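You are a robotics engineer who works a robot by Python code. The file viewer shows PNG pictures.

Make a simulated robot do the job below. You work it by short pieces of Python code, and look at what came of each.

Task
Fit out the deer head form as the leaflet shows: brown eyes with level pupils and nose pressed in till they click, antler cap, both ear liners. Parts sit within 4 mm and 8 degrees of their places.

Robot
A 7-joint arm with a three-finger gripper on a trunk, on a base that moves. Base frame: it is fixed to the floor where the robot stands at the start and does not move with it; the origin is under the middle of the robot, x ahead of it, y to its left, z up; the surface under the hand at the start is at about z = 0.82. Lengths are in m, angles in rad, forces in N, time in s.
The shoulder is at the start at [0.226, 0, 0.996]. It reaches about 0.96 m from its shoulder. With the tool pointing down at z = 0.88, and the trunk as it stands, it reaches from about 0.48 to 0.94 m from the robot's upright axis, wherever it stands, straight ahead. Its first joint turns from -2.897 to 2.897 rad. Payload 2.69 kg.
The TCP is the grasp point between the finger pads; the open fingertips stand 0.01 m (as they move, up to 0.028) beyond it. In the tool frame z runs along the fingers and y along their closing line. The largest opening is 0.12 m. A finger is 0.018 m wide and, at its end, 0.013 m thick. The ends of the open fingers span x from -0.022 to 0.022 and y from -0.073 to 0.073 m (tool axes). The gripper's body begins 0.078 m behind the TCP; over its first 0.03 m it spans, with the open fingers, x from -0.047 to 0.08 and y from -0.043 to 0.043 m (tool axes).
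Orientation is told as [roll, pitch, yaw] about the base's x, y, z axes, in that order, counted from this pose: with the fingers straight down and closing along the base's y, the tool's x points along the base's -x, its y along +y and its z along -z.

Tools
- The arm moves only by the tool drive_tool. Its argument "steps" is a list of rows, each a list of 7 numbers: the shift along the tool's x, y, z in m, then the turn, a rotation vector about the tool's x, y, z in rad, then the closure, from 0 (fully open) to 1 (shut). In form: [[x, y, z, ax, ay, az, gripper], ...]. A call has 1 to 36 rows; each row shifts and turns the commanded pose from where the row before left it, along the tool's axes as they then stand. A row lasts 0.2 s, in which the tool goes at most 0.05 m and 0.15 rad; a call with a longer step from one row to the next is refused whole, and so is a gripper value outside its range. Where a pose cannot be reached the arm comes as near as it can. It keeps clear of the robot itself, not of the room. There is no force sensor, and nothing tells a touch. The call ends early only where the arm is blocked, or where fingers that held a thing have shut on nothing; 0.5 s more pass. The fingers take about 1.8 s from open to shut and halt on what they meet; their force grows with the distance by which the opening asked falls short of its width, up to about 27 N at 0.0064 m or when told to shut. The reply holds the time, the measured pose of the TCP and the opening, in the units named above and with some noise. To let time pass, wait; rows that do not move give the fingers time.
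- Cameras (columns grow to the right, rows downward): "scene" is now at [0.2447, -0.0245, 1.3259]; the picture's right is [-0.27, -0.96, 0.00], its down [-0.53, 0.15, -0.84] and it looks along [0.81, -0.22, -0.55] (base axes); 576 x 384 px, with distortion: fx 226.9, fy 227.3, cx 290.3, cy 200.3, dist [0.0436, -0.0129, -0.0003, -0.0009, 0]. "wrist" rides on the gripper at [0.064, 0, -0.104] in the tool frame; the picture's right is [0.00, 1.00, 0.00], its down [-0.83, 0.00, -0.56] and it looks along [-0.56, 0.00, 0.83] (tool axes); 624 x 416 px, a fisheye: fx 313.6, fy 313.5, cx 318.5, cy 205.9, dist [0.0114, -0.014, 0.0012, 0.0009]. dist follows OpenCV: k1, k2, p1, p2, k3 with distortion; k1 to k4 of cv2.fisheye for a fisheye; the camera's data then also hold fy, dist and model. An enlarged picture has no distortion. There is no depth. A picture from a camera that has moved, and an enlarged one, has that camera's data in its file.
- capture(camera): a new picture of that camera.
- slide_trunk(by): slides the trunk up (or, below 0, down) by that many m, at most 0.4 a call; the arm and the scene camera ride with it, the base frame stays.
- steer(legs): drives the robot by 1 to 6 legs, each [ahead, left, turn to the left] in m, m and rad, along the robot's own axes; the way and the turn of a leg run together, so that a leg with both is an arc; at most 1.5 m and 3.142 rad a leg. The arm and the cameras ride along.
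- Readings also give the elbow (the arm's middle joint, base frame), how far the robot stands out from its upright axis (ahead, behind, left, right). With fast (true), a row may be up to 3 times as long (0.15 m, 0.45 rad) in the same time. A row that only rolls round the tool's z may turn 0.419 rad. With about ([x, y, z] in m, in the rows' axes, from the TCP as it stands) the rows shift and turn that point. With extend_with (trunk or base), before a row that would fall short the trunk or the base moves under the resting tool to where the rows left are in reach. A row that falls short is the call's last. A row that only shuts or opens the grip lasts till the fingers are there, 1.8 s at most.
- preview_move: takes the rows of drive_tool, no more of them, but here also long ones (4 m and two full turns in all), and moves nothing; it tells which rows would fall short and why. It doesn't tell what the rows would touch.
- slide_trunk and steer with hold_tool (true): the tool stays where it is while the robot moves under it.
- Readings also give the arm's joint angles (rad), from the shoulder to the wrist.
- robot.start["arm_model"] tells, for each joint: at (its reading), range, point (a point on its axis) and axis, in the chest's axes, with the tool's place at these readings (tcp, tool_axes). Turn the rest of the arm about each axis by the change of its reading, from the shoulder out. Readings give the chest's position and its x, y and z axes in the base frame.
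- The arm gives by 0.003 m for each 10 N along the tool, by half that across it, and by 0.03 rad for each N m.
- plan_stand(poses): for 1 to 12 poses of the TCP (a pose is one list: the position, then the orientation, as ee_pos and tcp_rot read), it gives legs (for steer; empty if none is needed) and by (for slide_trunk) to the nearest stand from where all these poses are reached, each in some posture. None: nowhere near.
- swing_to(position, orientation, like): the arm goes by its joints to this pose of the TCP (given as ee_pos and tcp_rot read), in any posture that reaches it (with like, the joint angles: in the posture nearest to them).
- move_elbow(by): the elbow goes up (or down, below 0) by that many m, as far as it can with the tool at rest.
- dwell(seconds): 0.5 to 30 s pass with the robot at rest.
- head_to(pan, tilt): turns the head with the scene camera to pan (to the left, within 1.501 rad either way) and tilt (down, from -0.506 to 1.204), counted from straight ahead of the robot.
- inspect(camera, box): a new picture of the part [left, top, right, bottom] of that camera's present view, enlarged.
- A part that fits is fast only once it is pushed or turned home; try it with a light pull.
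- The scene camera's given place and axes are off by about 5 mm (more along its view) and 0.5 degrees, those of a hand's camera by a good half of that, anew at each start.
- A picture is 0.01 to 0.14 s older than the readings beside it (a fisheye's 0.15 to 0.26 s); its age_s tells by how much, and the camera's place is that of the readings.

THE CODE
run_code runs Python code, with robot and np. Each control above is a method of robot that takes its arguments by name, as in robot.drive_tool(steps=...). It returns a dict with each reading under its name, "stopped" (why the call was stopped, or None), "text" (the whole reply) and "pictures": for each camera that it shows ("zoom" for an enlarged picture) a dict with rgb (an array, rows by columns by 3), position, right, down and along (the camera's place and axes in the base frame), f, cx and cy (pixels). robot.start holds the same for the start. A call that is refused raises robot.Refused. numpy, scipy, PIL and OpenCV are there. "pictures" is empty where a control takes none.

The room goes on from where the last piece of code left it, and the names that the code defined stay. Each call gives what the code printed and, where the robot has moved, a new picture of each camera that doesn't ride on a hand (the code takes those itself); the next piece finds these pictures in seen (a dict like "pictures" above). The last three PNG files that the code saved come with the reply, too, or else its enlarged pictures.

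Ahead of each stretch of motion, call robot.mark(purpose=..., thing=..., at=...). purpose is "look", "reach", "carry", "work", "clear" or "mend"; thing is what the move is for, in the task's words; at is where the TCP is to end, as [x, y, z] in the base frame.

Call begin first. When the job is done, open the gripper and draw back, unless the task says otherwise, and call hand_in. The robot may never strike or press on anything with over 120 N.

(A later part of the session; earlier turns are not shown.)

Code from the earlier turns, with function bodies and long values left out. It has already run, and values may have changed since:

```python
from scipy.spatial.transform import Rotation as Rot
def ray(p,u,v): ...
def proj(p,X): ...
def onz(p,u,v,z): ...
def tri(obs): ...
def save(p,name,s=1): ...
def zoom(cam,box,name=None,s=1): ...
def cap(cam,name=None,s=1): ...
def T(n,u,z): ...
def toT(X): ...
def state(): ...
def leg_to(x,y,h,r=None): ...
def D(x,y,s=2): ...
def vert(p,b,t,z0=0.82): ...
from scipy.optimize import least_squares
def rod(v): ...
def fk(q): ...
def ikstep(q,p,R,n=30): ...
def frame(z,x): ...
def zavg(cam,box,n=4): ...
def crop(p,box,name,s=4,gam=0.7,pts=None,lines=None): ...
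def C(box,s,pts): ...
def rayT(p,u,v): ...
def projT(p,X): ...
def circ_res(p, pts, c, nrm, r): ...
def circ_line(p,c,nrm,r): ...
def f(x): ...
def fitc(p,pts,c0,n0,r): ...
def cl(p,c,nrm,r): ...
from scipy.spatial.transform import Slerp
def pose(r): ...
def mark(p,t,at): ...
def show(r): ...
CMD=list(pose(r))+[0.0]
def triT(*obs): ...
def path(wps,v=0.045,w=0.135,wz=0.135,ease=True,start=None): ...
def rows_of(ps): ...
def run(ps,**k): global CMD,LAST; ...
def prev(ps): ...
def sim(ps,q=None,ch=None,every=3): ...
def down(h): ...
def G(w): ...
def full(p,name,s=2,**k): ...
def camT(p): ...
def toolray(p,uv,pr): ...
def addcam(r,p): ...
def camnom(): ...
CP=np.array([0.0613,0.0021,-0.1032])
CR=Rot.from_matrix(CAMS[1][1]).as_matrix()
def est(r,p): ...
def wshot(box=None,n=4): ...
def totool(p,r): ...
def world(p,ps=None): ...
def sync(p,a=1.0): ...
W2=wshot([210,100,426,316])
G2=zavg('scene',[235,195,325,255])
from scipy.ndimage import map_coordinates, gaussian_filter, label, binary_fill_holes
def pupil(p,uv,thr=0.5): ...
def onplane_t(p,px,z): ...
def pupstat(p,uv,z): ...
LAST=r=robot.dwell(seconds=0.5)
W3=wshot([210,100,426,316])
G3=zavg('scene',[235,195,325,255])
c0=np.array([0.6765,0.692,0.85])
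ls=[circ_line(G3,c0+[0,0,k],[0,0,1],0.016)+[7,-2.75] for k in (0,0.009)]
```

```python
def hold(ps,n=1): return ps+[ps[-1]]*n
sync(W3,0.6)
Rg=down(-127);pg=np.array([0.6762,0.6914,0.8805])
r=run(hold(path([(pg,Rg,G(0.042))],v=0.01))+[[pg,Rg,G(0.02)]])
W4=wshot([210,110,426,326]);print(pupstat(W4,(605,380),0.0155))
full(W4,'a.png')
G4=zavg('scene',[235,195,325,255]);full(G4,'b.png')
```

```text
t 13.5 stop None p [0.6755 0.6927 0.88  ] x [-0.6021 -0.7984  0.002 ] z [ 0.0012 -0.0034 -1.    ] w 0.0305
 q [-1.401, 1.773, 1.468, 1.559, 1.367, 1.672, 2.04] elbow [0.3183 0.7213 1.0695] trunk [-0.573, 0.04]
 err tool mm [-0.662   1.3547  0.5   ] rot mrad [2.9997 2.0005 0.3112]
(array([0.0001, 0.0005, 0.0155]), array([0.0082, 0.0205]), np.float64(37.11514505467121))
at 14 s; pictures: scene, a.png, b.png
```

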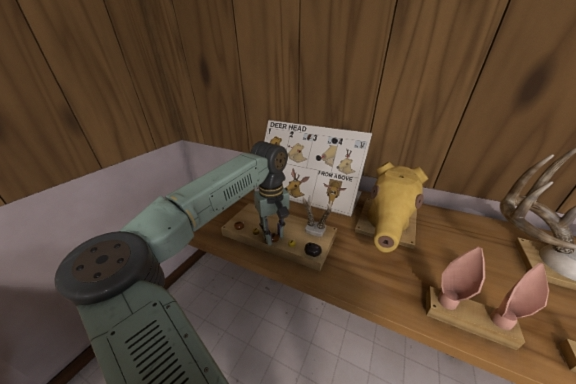

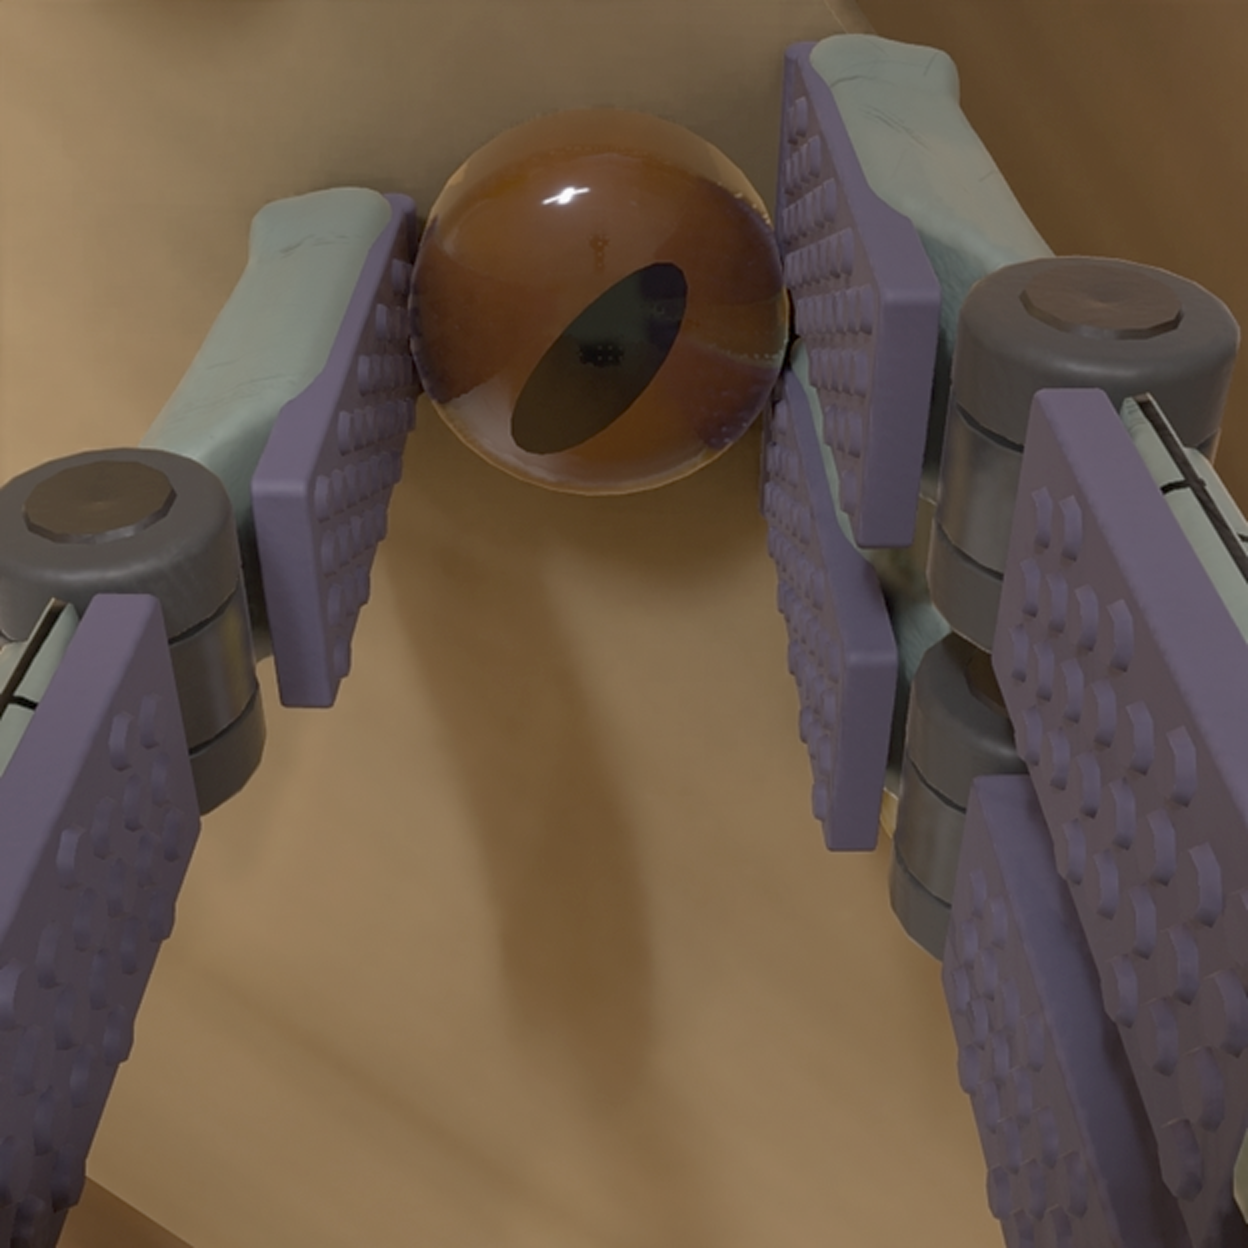

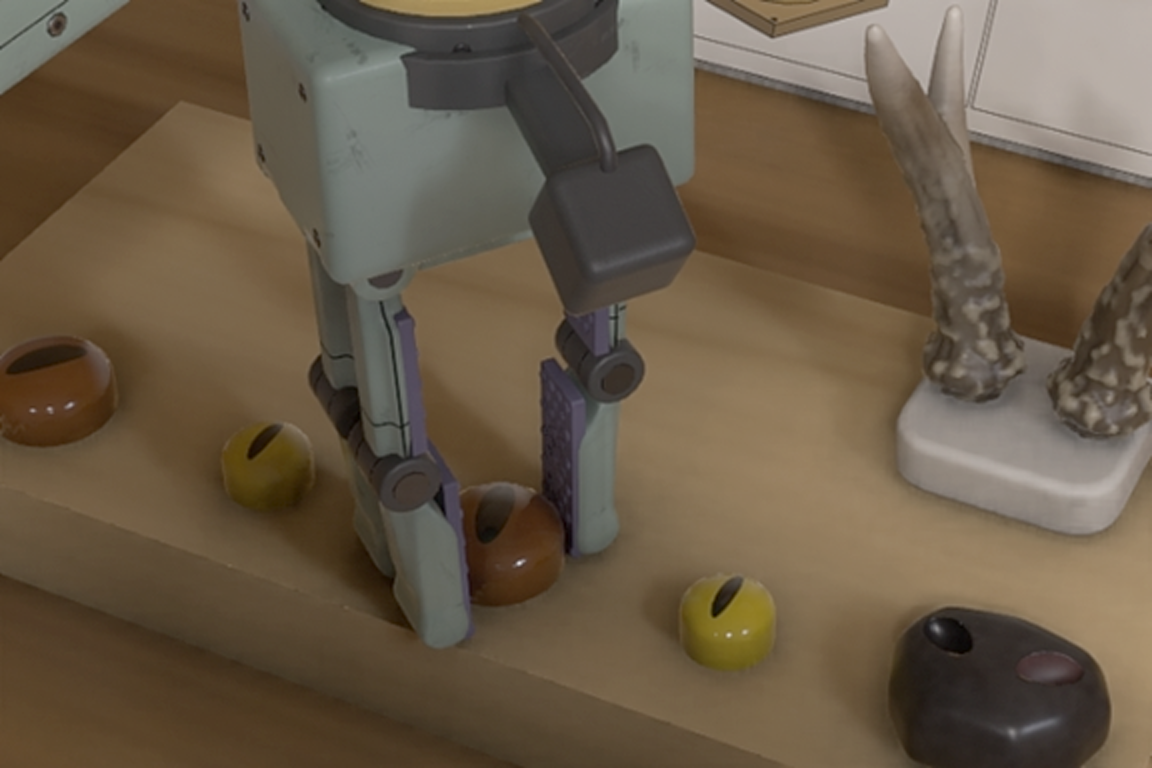

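```python
nR=np.array([-0.43,0.9,0.2]);nR/=np.linalg.norm(nR);nL=nR*[1,-1,1]
SR=np.array([0.840,0.4515,0.992]);SL=np.array([0.840,0.3367,0.992])
mark('carry','brown eye',SR+0.029*nR)
r=run([[pg+[0,0,k],Rg,G(0.02)] for k in (0.006,0.018,0.04,0.056,0.06,0.06)])
W5=wshot([230,90,406,266]);print(pupstat(W5,(600,715),0.0155),W5['pose'])
full(W5,'a.png')
G5=zavg('scene',[235,195,325,255]);full(G5,'b.png')
```

```text
t 15.5 stop None p [0.6774 0.6908 0.9416] x [-0.6021 -0.7984  0.002 ] z [ 0.0012 -0.0034 -1.    ] w 0.0305
 q [-1.379, 1.85, 1.4, 1.485, 1.3, 1.758, 2.065] elbow [0.3226 0.7146 1.1019] trunk [-0.573, 0.04]
 err tool mm [-0.2785 -1.3347 -1.1   ] rot mrad [2.9997 2.0005 0.3112]
(array([-0.0022, -0.0075,  0.0155]), array([0.06  , 0.1234]), np.float64(-3.492503785461585)) (array([0.6774, 0.6908, 0.9416]), array([[-0.6028, -0.7979,  0.0012],
       [-0.7979,  0.6028, -0.0029],
       [ 0.0016, -0.0027, -1.    ]]))
at 16 s; pictures: scene, a.png, b.png
```

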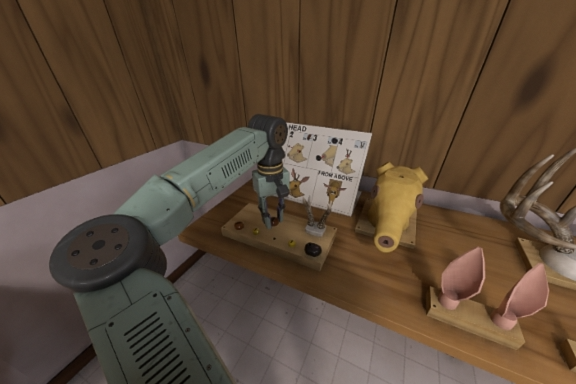

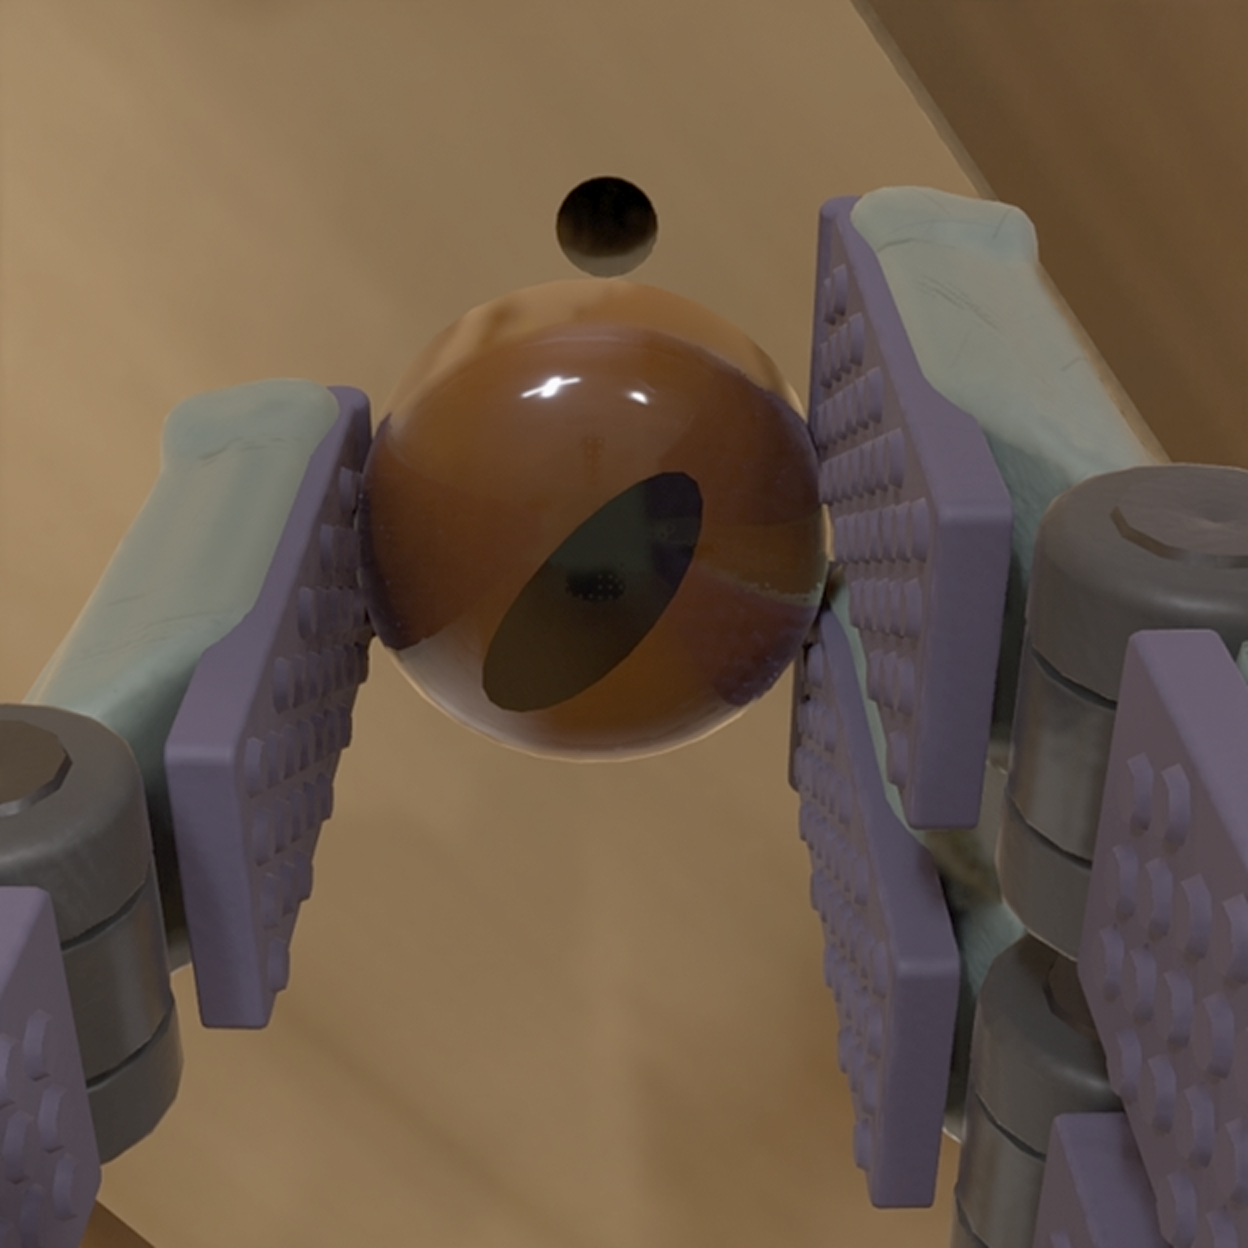

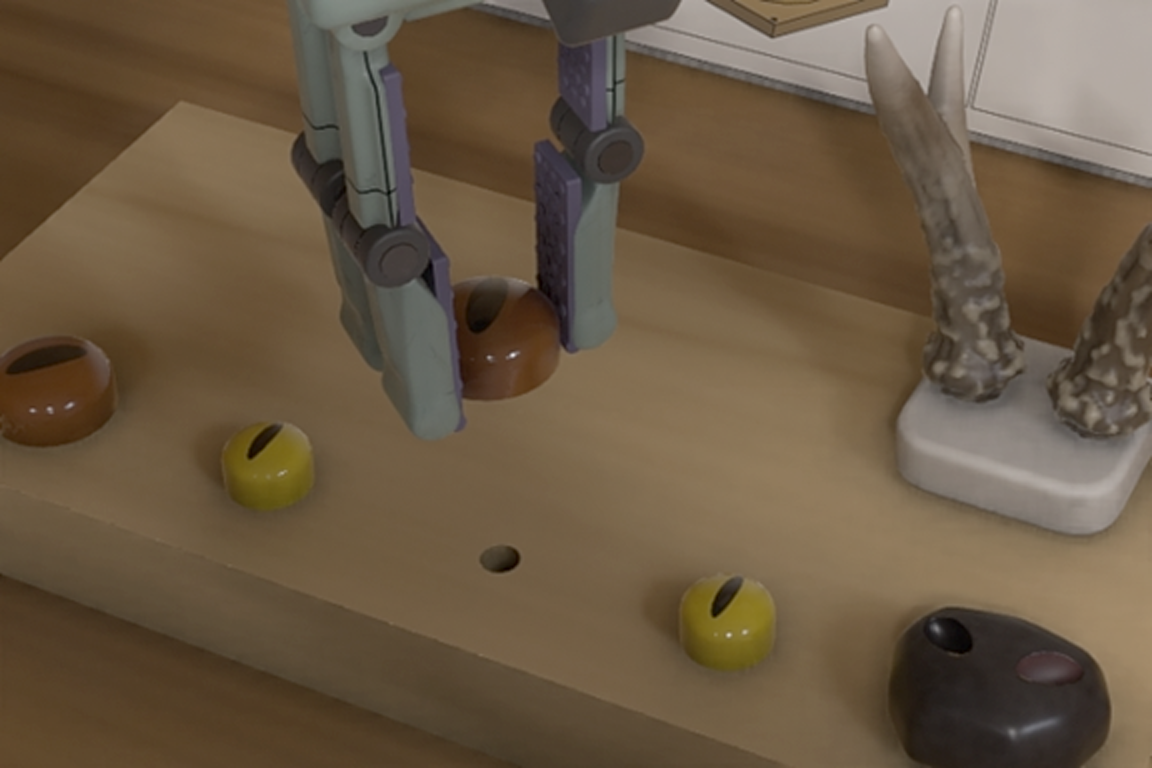

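```python
print(pupstat(W5,(594,592),0.0155))
for z in (0.089,0.0906,0.092):
    X=onplane_t(W5,[D(607,227),D(556.5,226),D(658,226),D(607,176.5),D(607,277)],z);print(X*1000)
print(triT((G5,(500-14,559+5.5)),(world(W5),(607,227))))
print(W4['pose'],W4['ee'][0])
for uv in [(369,390),(822,203),(789,782)]: print(onplane_t(W5,[D(*uv)],0.028)*1000)
def eyeframe(nrm,pup):
    # tool frame with z=-nrm such that the pupil (angle pup from tool x toward y, deg) is level; x upward
    F=frame(-nrm,[0,0,1]);return F@rod([0,0,np.radians(((90-pup)+90)%180-90)])
RR=eyeframe(nR,37.1);print(RR)
pre=SR+nR*(0.029+0.065)
mid=Slerp([0,1],Rot.from_matrix([Rg,RR]))
ps=path([([0.70,0.665,1.02],mid(0.45).as_matrix(),G(0.02)),(pre+nR*0.04+[0,0,0.02],mid(0.9).as_matrix(),G(0.02)),(pre+[0,0,0.004],RR,G(0.02))])
prev(ps);sim(ps)
OBS=np.array([[0.7475,0.629,0.978],[0.791,0.626,0.959],[0.7463,0.556,0.979],[0.7913,0.558,0.959],[0.6835,0.15,1.01],[0.6835,0.235,1.01]])
def clear(p,R,g,obs=None):
    obs=OBS if obs is None else obs
    X=(obs-p)@R;w=max((1-g)*0.12,0.03)/2
    def box(lo,hi): return np.linalg.norm(np.maximum(np.maximum(np.array(lo)-X,X-np.array(hi)),0),axis=1)
    d=np.minimum.reduce([box([-.03,-.05,-.145],[.03,.05,-.078]),box([0,-.017,-.14],[.085,.017,-.09]),box([-.025,-w-.02,-.08],[.025,w+.02,.04]),
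        np.hypot(np.maximum(np.hypot(X[:,0],X[:,1])-0.045,0),np.maximum(np.maximum(-0.275-X[:,2],X[:,2]+0.14),0))])
    return d
print(np.array([clear(*x).min() for x in ps]))
for k in (0.065,0.04,0.02,0): print(k,clear(SR+nR*(0.029+k),RR,G(0.045))[:4], ((OBS-(SR+nR*(0.029+k)))@RR)[[0,2]].ravel())
```

```text
(array([0.0033, 0.0028, 0.0155]), array([0.0076, 0.0111]), np.float64(40.10353032205272))
[[ 0.6871  0.7777 89.    ]
 [ 0.7573 -3.9497 89.    ]
 [ 0.8057  5.5523 89.    ]
 [ 5.3832  0.7778 89.    ]
 [-4.0907  0.7777 89.    ]]
[[ 0.1826  0.7667 90.6   ]
 [ 0.2533 -4.0001 90.6   ]
 [ 0.3021  5.581  90.6   ]
 [ 4.9177  0.7668 90.6   ]
 [-4.6351  0.7666 90.6   ]]
[[-0.259   0.7571 92.    ]
 [-0.1877 -4.0441 92.    ]
 [-0.1385  5.6062 92.    ]
 [ 4.5104  0.7571 92.    ]
 [-5.1114  0.757  92.    ]]
(array([0.6766, 0.6912, 0.8511]), array([0.0005, 0.0005]))
(array([0.6762, 0.6927, 0.8806]), array([[-0.603 , -0.7977,  0.0015],
       [-0.7977,  0.603 , -0.0037],
       [ 0.002 , -0.0034, -1.    ]])) [0.6755 0.6927 0.88  ]
[[  8.8725 -14.7156  28.    ]]
[[21.5285 14.8538 28.    ]]
[[-22.0397  14.8899  28.    ]]
[[-0.6685 -0.6119  0.4227]
 [-0.4508 -0.1186 -0.8847]
 [ 0.5914 -0.782  -0.1966]]
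12 every row is in reach
0 [0.677 0.691 0.952] [-1.39  1.84  1.37  1.46  1.26  1.76  2.08] 0.0 elb [0.32  0.714 1.099]
3 [0.69  0.676 1.006] [-1.39  1.77  1.23  1.28  1.04  1.78  2.09] 0.0 elb [0.322 0.718 1.081]
6 [0.72  0.645 1.029] [-1.35  1.64  1.12  1.22  0.87  1.69  2.03] 0.0 elb [0.334 0.722 1.038]
9 [0.778 0.579 1.038] [-1.27  1.47  1.06  1.27  0.76  1.45  1.96] 0.0 elb [0.362 0.714 0.977]
11 [0.8   0.535 1.014] [-1.24  1.32  1.06  1.37  0.75  1.28  1.97] 0.0 elb [0.368 0.704 0.923]
[0.0602 0.0548 0.0419 0.0276 0.0233 0.023  0.0132 0.0084 0.022  0.0251 0.0128 0.    ]
0.065 [0.     0.0356 0.0126 0.01  ] [-0.0265  0.0465 -0.0994  0.0078  0.0551 -0.0355]
0.04 [0.     0.0354 0.0126 0.01  ] [-0.0265  0.0465 -0.1244  0.0078  0.0551 -0.0605]
0.02 [0.     0.0354 0.0051 0.01  ] [-0.0265  0.0465 -0.1444  0.0078  0.0551 -0.0805]
0 [0.0085 0.0293 0.0051 0.005 ] [-0.0265  0.0465 -0.1644  0.0078  0.0551 -0.1005]
at 16 s; pictures: scene
```

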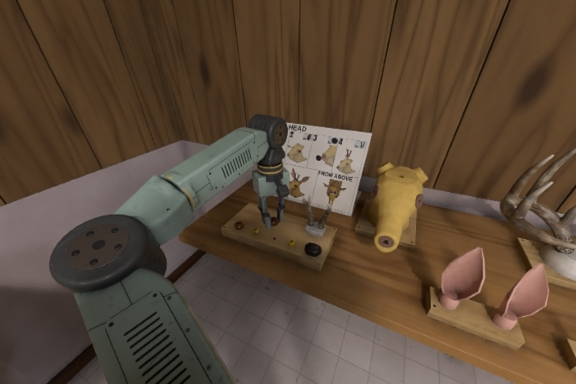

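```python
def clear(p,R,g,obs=None):
    obs=OBS if obs is None else obs
    X=(obs-p)@R;w=max((1-g)*0.12,0.03)/2
    def box(lo,hi): return np.linalg.norm(np.maximum(np.maximum(np.array(lo)-X,X-np.array(hi)),0),axis=1)
    return np.minimum.reduce([box([-.047,-.043,-.145],[.028,.043,-.078]),box([0,-.017,-.14],[.085,.017,-.09]),box([-.025,-w-.02,-.08],[.025,w+.02,.04]),
        np.hypot(np.maximum(np.hypot(X[:,0],X[:,1])-0.042,0),np.maximum(np.maximum(-0.275-X[:,2],X[:,2]+0.14),0))])
g=G(0.02)
pre=SR+RR@[-0.008,-0.016,-0.079]
ps=path([([0.70,0.665,1.025],mid(0.45).as_matrix(),g),(pre+nR*0.04+[0,0,0.025],mid(0.9).as_matrix(),g),(pre,RR,g)])
print(np.array([clear(*x).min() for x in ps]))
assert min(clear(*x).min() for x in ps)>0.012
r=run(hold(ps))
W6=wshot([230,70,406,246]);full(W6,'a.png')
G6=zavg('scene',[270,150,420,250]);full(G6,'b.png')
```

```text
[0.0602 0.0545 0.0411 0.0282 0.0269 0.0267 0.0142 0.0156 0.033  0.0402 0.0305 0.0132]
t 18.5 stop None p [0.822  0.5282 1.0165] x [-0.6649 -0.4507  0.5956] z [ 0.4249 -0.8841 -0.1947] w 0.0305
 q [-1.18, 1.339, 1.058, 1.307, 0.756, 1.272, 1.977] elbow [0.3885 0.6992 0.9322] trunk [-0.573, 0.04]
 err tool mm [-0.0245 -1.2248 -1.2441] rot mrad [ 2.919  -0.6134 -5.475 ]
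at 19 s; pictures: scene, a.png, b.png
```

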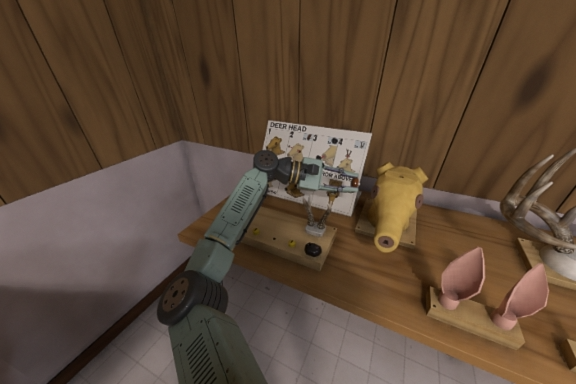

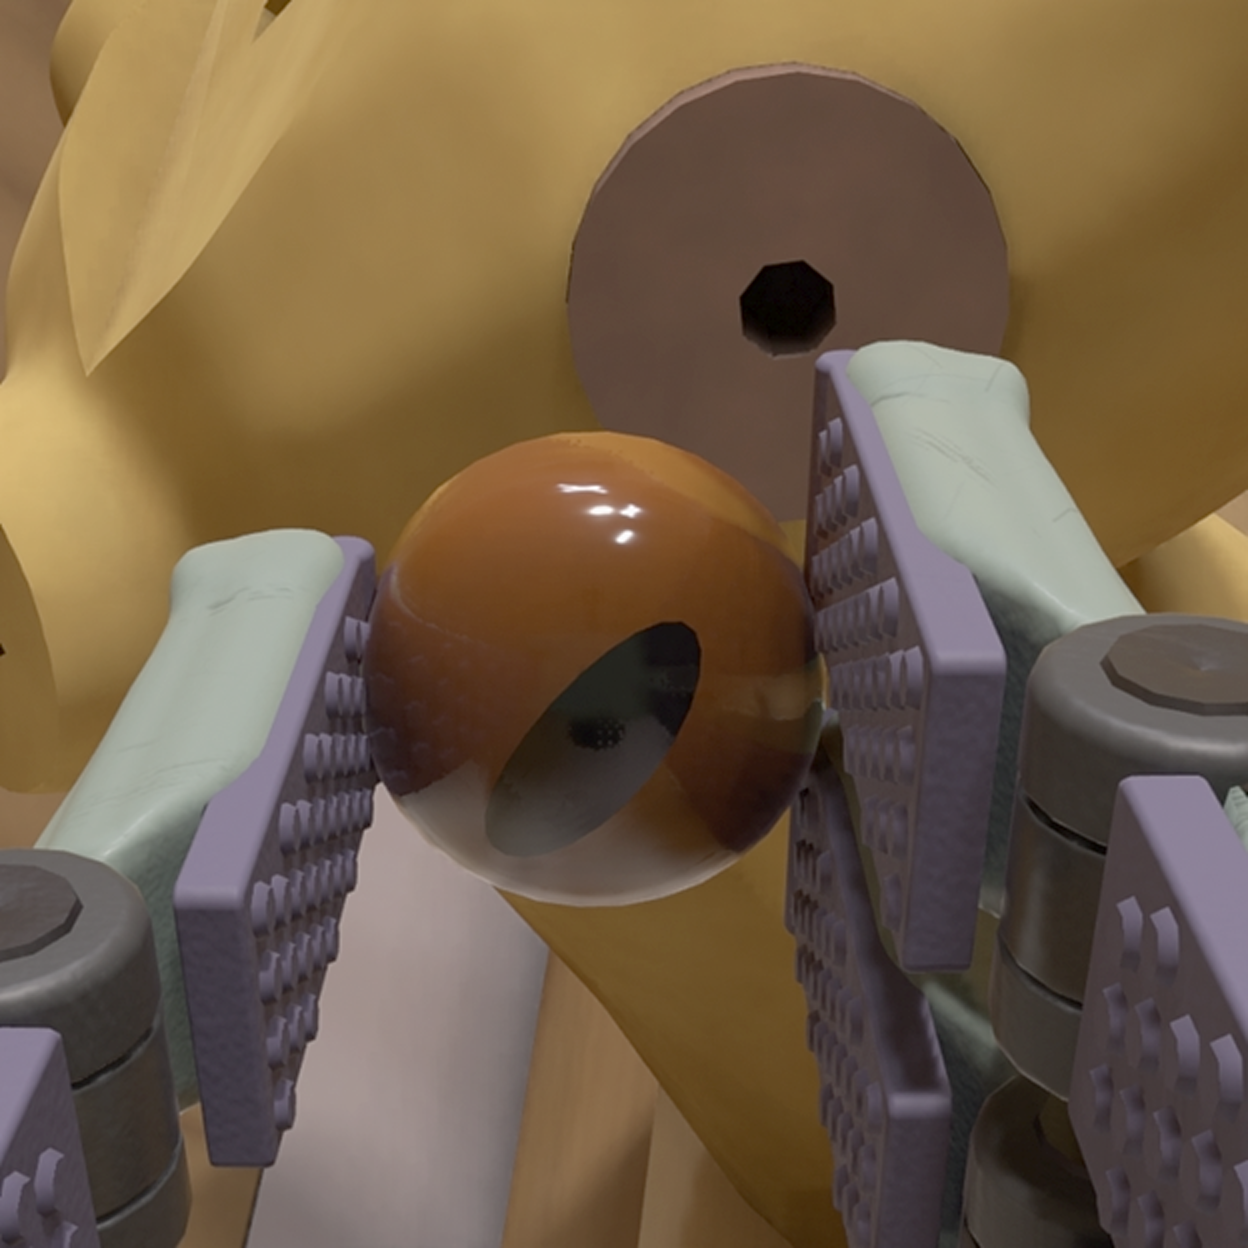

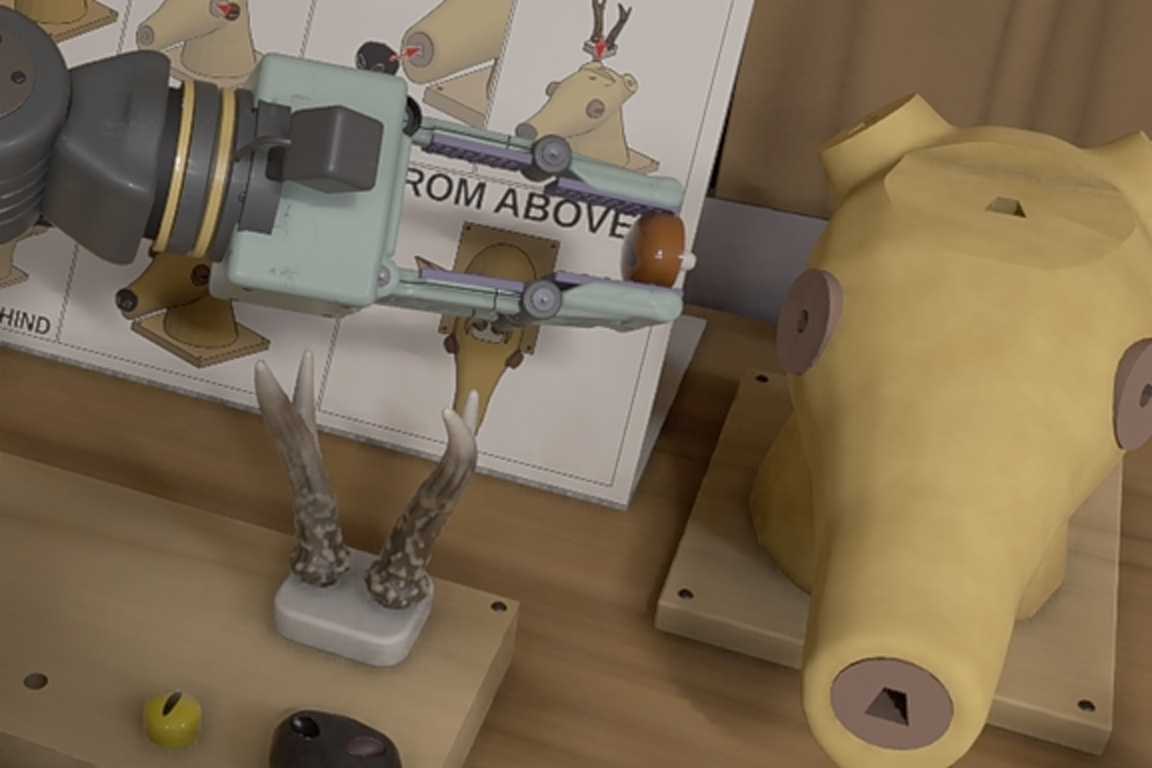

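```python
def projt(p,X):
    c=(np.atleast_2d(X)-CP)@CR;return np.c_[c[:,0]/c[:,2]*p['f']+p['cx'],c[:,1]/c[:,2]*p['f']+p['cy']]
def DD(pts,s=2): return np.array([D(*x,s) for x in pts])
d6=DD([(568,300),(575,250),(597,192),(632,139),(680,102),(738,79),(797,72),(855,81),(910,106),(957,146),(990,198),(1008,258),(1009,315),(577,375),(598,425),(795,520)])
w6=world(W6);P6,R6=W6['pose']
for rr in (0.0198,0.020,0.0202):
    c,nn,sd=fitc(w6,d6,SR,nR,rr);print(rr,c,nn,sd,'tool',1000*R6.T@(c-P6),R6.T@nn)
oct6=DD([(803,260),(832,283),(836,322),(812,352),(773,356),(744,333),(740,295),(764,265)])
X=onplane_t(W6,oct6,0.080);print(X.mean(0)*1000,np.linalg.norm(X-X.mean(0),axis=1)*1000,np.degrees(np.arctan2(*(X-X.mean(0))[:,[1,0]].T)))
X=onplane_t(W6,DD([(691,626),(497,849)]),0.017);print(X.mean(0)*1000,np.degrees(np.arctan2(*(X[0]-X[1])[[1,0]])))
G6b=zavg('scene',[335,165,395,205])
tp=lambda X:P6+np.array(X)@R6.T
full(G6b,'a.png',lines=[circ_line(G6b,tp([0,0,0.0295]),R6[:,2],0.016),circ_line(G6b,tp([0,0,0.0415]),R6[:,2],0.003),circ_line(G6b,fitc(w6,d6,SR,nR,0.02)[0],nR,0.02)])
full(G6b,'b.png')
```

```text
0.0198 [0.8395 0.4497 0.9934] [-0.4091  0.8826  0.2316] 0.7074425833539023 tool [ 9.7226 16.91   80.9718] [ 0.0122 -0.0375 -0.9992]
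0.02 [0.8405 0.4483 0.9926] [-0.4091  0.8826  0.2316] 0.7074425833539054 tool [ 9.2016 17.0596 82.8322] [ 0.0122 -0.0375 -0.9992]
0.0202 [0.8416 0.4468 0.9918] [-0.4091  0.8826  0.2316] 0.7074425833536286 tool [ 8.6806 17.2092 84.6925] [ 0.0122 -0.0375 -0.9992]
[10.1426 16.9482 80.    ] [4.3709 4.4092 4.5093 4.5187 4.3854 4.4198 4.4796 4.4262] [  14.7447   59.2205  104.938   148.5374 -164.8585 -119.5934  -74.8684  -31.3521]
[-0.623   0.1665 17.    ] 37.954929604949726
at 19 s; pictures: a.png, b.png
```

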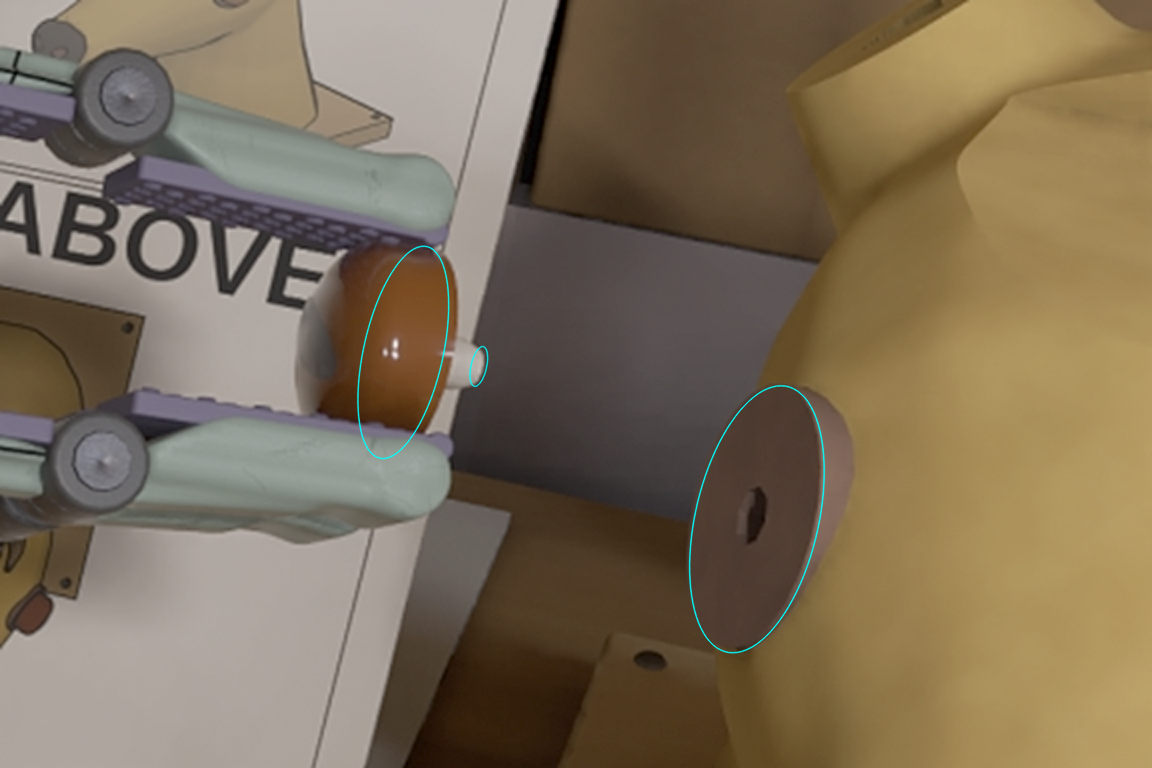

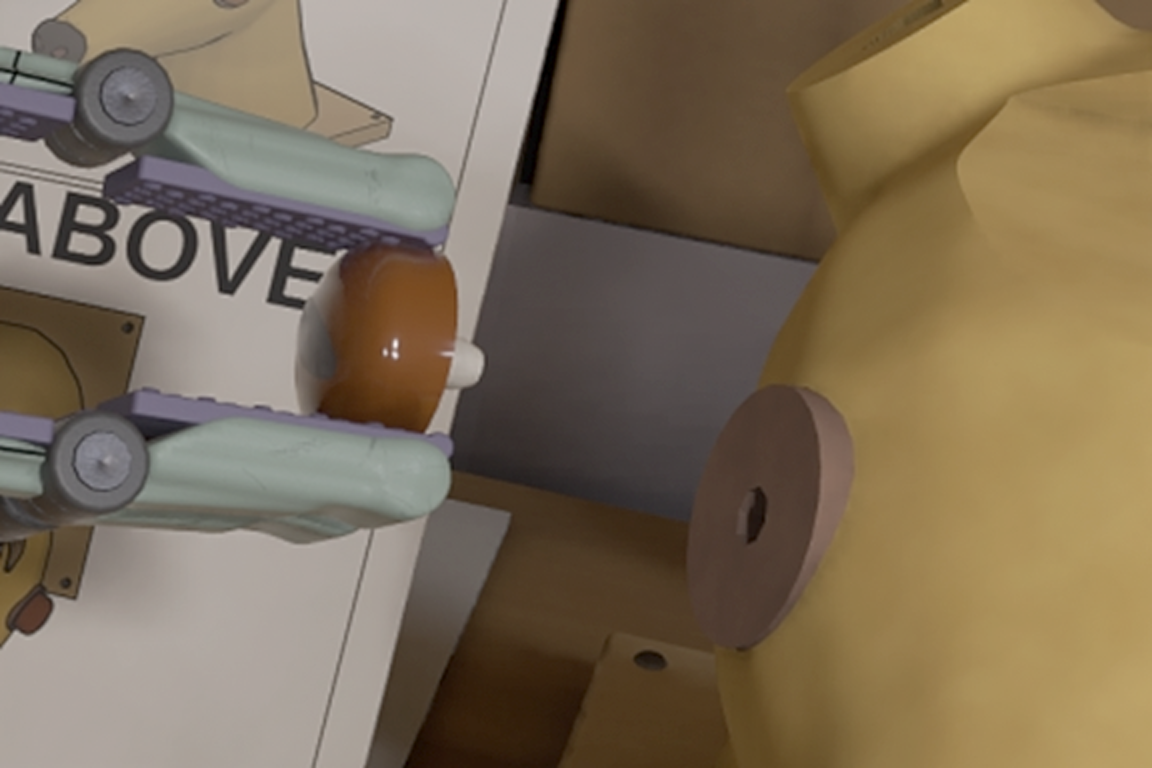

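```python
SR=P6+R6@[0.00985,0.017,0.081];print(SR)
tgt=SR+RR@[0,-0.0003,-0.0445]
g=G(0.02)
ps=[[tgt+RR@[-0.006,-0.013,-0.02],RR,g],[tgt+RR@[-0.002,-0.006,-0.005],RR,g],[tgt,RR,g]]
print(np.array([clear(*x).min() for x in ps]))
r=run(hold(ps,2))
W7=wshot([230,90,406,266]);P7,R7=W7['pose'];print(1000*R7.T@(SR-P7))
full(W7,'a.png',lines=[circ_line(world(W7),SR,nR,0.0198)])
G7=zavg('scene',[345,168,405,208])
full(G7,'b.png')
G7b=zavg('scene',[270,150,420,250]);full(G7b,'c.png')
```

```text
[0.8394 0.4496 0.9934]
[0.0156 0.0103 0.0066]
t 19.6 stop None p [0.8195 0.4902 1.0021] x [-0.6654 -0.4511  0.5948] z [ 0.4232 -0.8843 -0.1972] w 0.0305
 q [-1.189, 1.297, 1.087, 1.426, 0.796, 1.183, 1.934] elbow [0.3814 0.6974 0.9146] trunk [-0.573, 0.04]
 err tool mm [ 0.157   0.8226 -1.5623] rot mrad [-0.0819 -0.8504 -4.5065]
[-0.1145 -0.0077 46.6183]
at 20 s; pictures: scene, a.png, b.png, c.png
```

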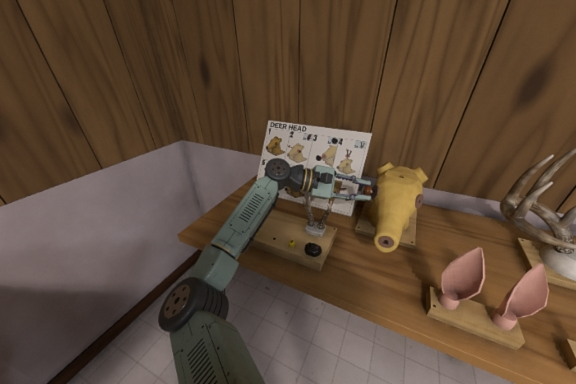

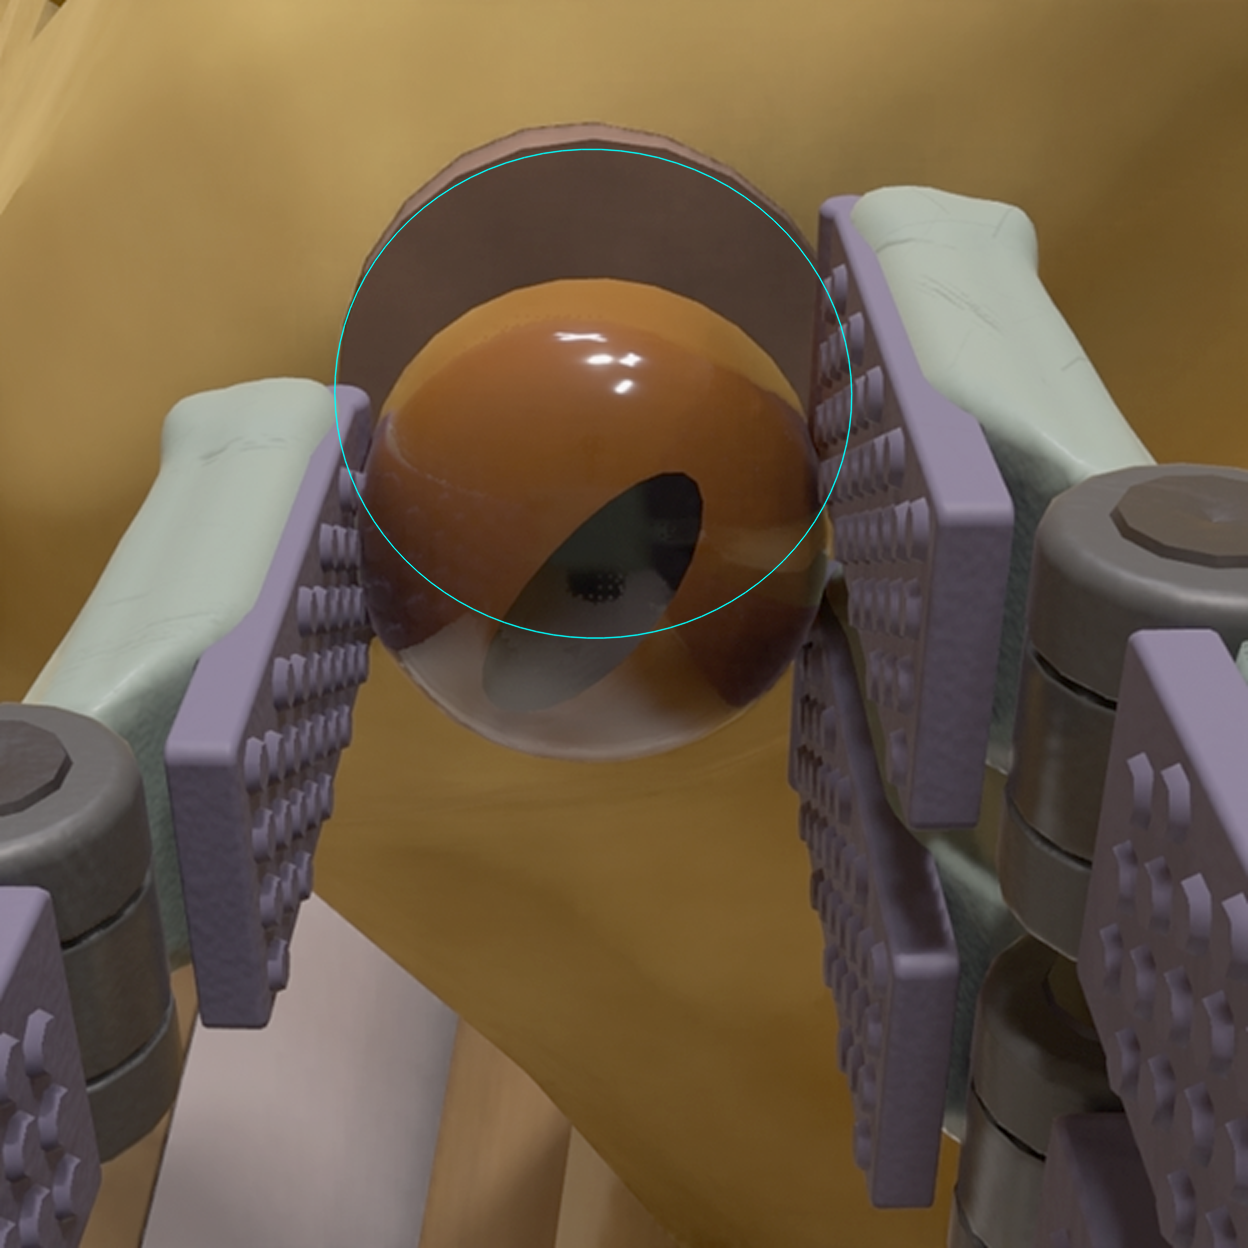

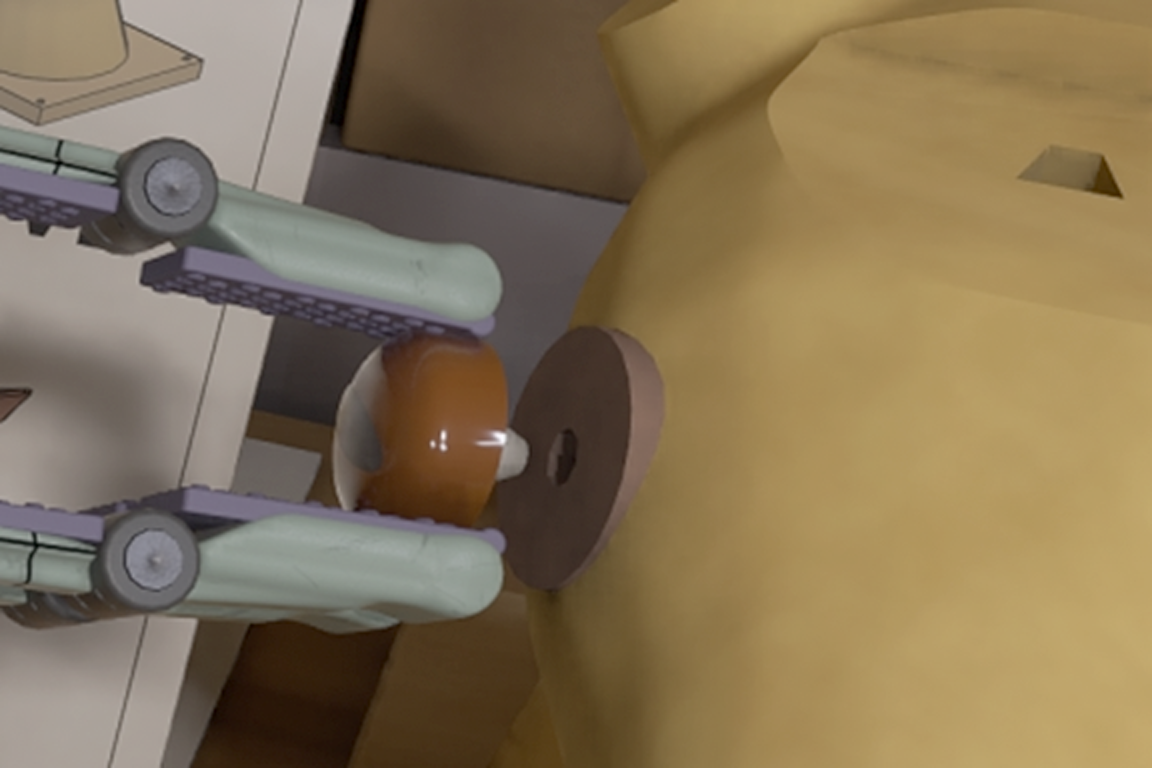

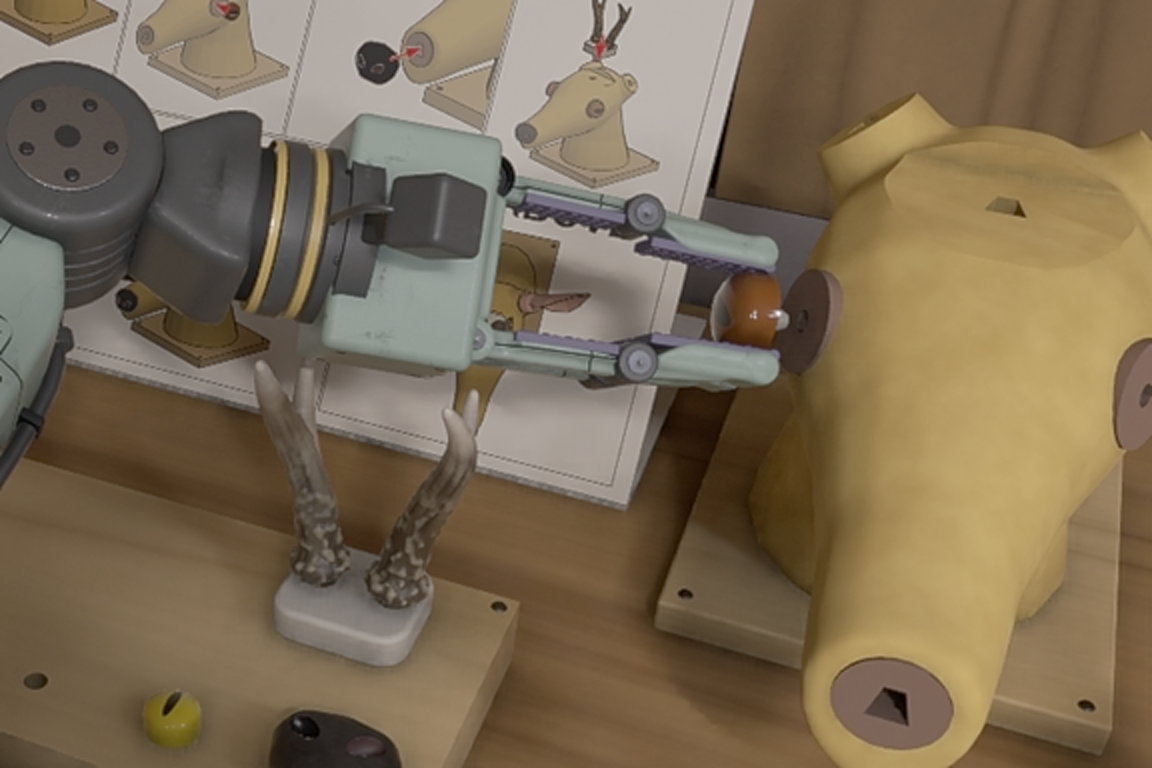

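```python
def fit2(p,pts,z,r=None):
    X=onplane_t(p,pts,z)[:,:2]
    f=lambda x:np.linalg.norm(X-x[:2],axis=1)-(r or x[2])
    s=least_squares(f,np.r_[X.mean(0)-[0.01,0],0.017]);return s.x*1000,np.std(s.fun)*1000
def edges(p,curve,chan,sign,rng=5):
    a=gaussian_filter(p['rgb'].astype(float)@np.array(chan,float),0.5);t=np.gradient(curve,axis=0);t/=np.linalg.norm(t,axis=1)[:,None];n=np.c_[t[:,1],-t[:,0]]
    if ((curve-curve.mean(0))*n).sum()<0:n=-n
    s=np.arange(-rng,rng+.01,0.1);out=[]
    for c,nn in zip(curve,n):
        v=map_coordinates(a,[c[1]+s*nn[1],c[0]+s*nn[0]],order=3);gd=np.gradient(v);gd=np.abs(gd) if sign==0 else gd*sign
        out.append(c+s[np.argmax(gd)]*nn)
    return np.array(out)
def arc(c,r,a0,a1,n=25):
    t=np.radians(np.linspace(a0,a1,n));return np.array(c)+r*np.c_[np.cos(t),np.sin(t),0*t]
e=edges(W7,projt(W7,arc([0,0.0003,0.0295],0.016,-65,65)),[1,0,0],-1)
for z in (0.029,0.030):print(fit2(W7,e,z),fit2(W7,e,z,0.0159))
e2=edges(W7,projt(W7,arc([0.0006,0.0003,0.0466],0.0198,-55,50)),[1,0,0],1,2.5)
print(fit2(W7,e2,0.0466),fit2(W7,e2,0.0466,0.0198))
tp=lambda X:P7+np.array(X)@R7.T
off=np.array([562,456])/2-0.25-projT(G7,tp([0.0006,0.0003,0.0466]))[0];print(off)
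crop(G7,(160,150,340,305),'a.png',6,lines=[x+off for x in [circ_line(G7,tp([0,0.0003,0.0295]),R7[:,2],0.016),circ_line(G7,tp([0,0.0003,0.0395]),R7[:,2],0.0025),circ_line(G7,tp([0,0.0003,0.036]),R7[:,2],0.004),circ_line(G7,tp([0.0006,0.0003,0.0466]),nR,0.0198)]])
```

```text
(array([ 0.4366,  0.2296, 15.7865]), np.float64(0.017429710187773978)) (array([ 0.2992,  0.2292, 17.    ]), np.float64(0.03140687982249648))
(array([-0.0237,  0.2154, 15.9059]), np.float64(0.017561553683911192)) (array([-0.0166,  0.2155, 17.    ]), np.float64(0.01761456231452115))
(array([ 0.2509,  0.2904, 20.0153]), np.float64(0.09618612445962928)) (array([ 0.4964,  0.2797, 17.    ]), np.float64(0.10091985797899697))
[ 2.2264 -1.6577]
at 20 s; pictures: a.png
```

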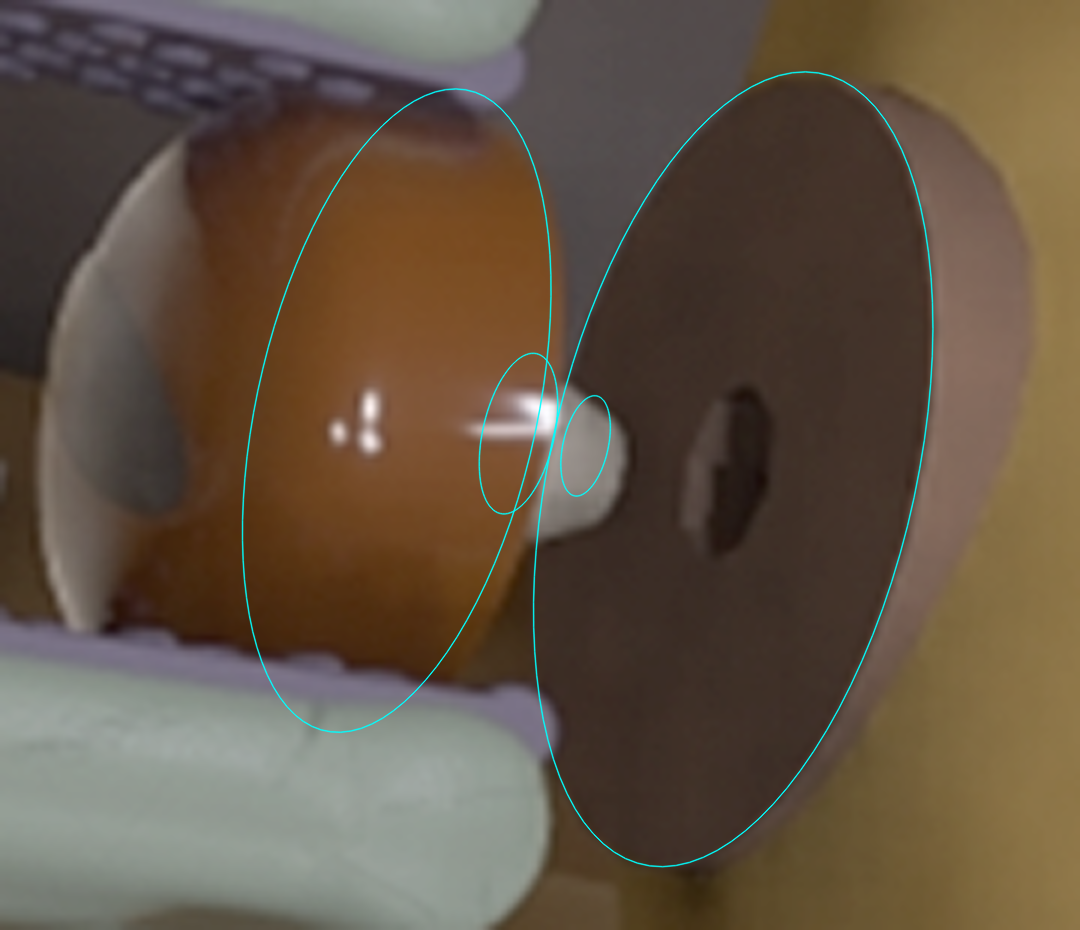

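```python
def rel(*ds,g=None):
    return [[CMD[0]+CMD[1]@(np.array(d[:3])/1000),CMD[1],(CMD[2] if g is None else g) if len(d)<4 else d[3]] for d in ds]
mark('work','brown eye',SR+0.029*nR)
r=run(rel((0.4,-0.4,3),(0.4,-0.4,7),(0.4,-0.4,11),(0.4,-0.4,15),(0.4,-0.4,18),(0.4,-0.4,20),(0.4,-0.4,20)))
W8=wshot([230,90,406,266]);P8,R8=W8['pose'];print(1000*R8.T@(SR-P8))
full(W8,'a.png')
G8=zavg('scene',[345,168,405,208]);full(G8,'b.png')
```

```text
t 21.3 stop None p [0.826  0.4759 1.001 ] x [-0.6654 -0.4511  0.5948] z [ 0.4238 -0.8842 -0.1964] w 0.0305
 q [-1.168, 1.295, 1.094, 1.436, 0.81, 1.154, 1.925] elbow [0.3927 0.695  0.9147] trunk [-0.573, 0.04]
 err tool mm [ 1.1825 -0.2325 -5.891 ] rot mrad [ 0.9181 -0.8526 -4.5061]
[-1.4414  1.2172 30.491 ]
at 21 s; pictures: scene, a.png, b.png
```

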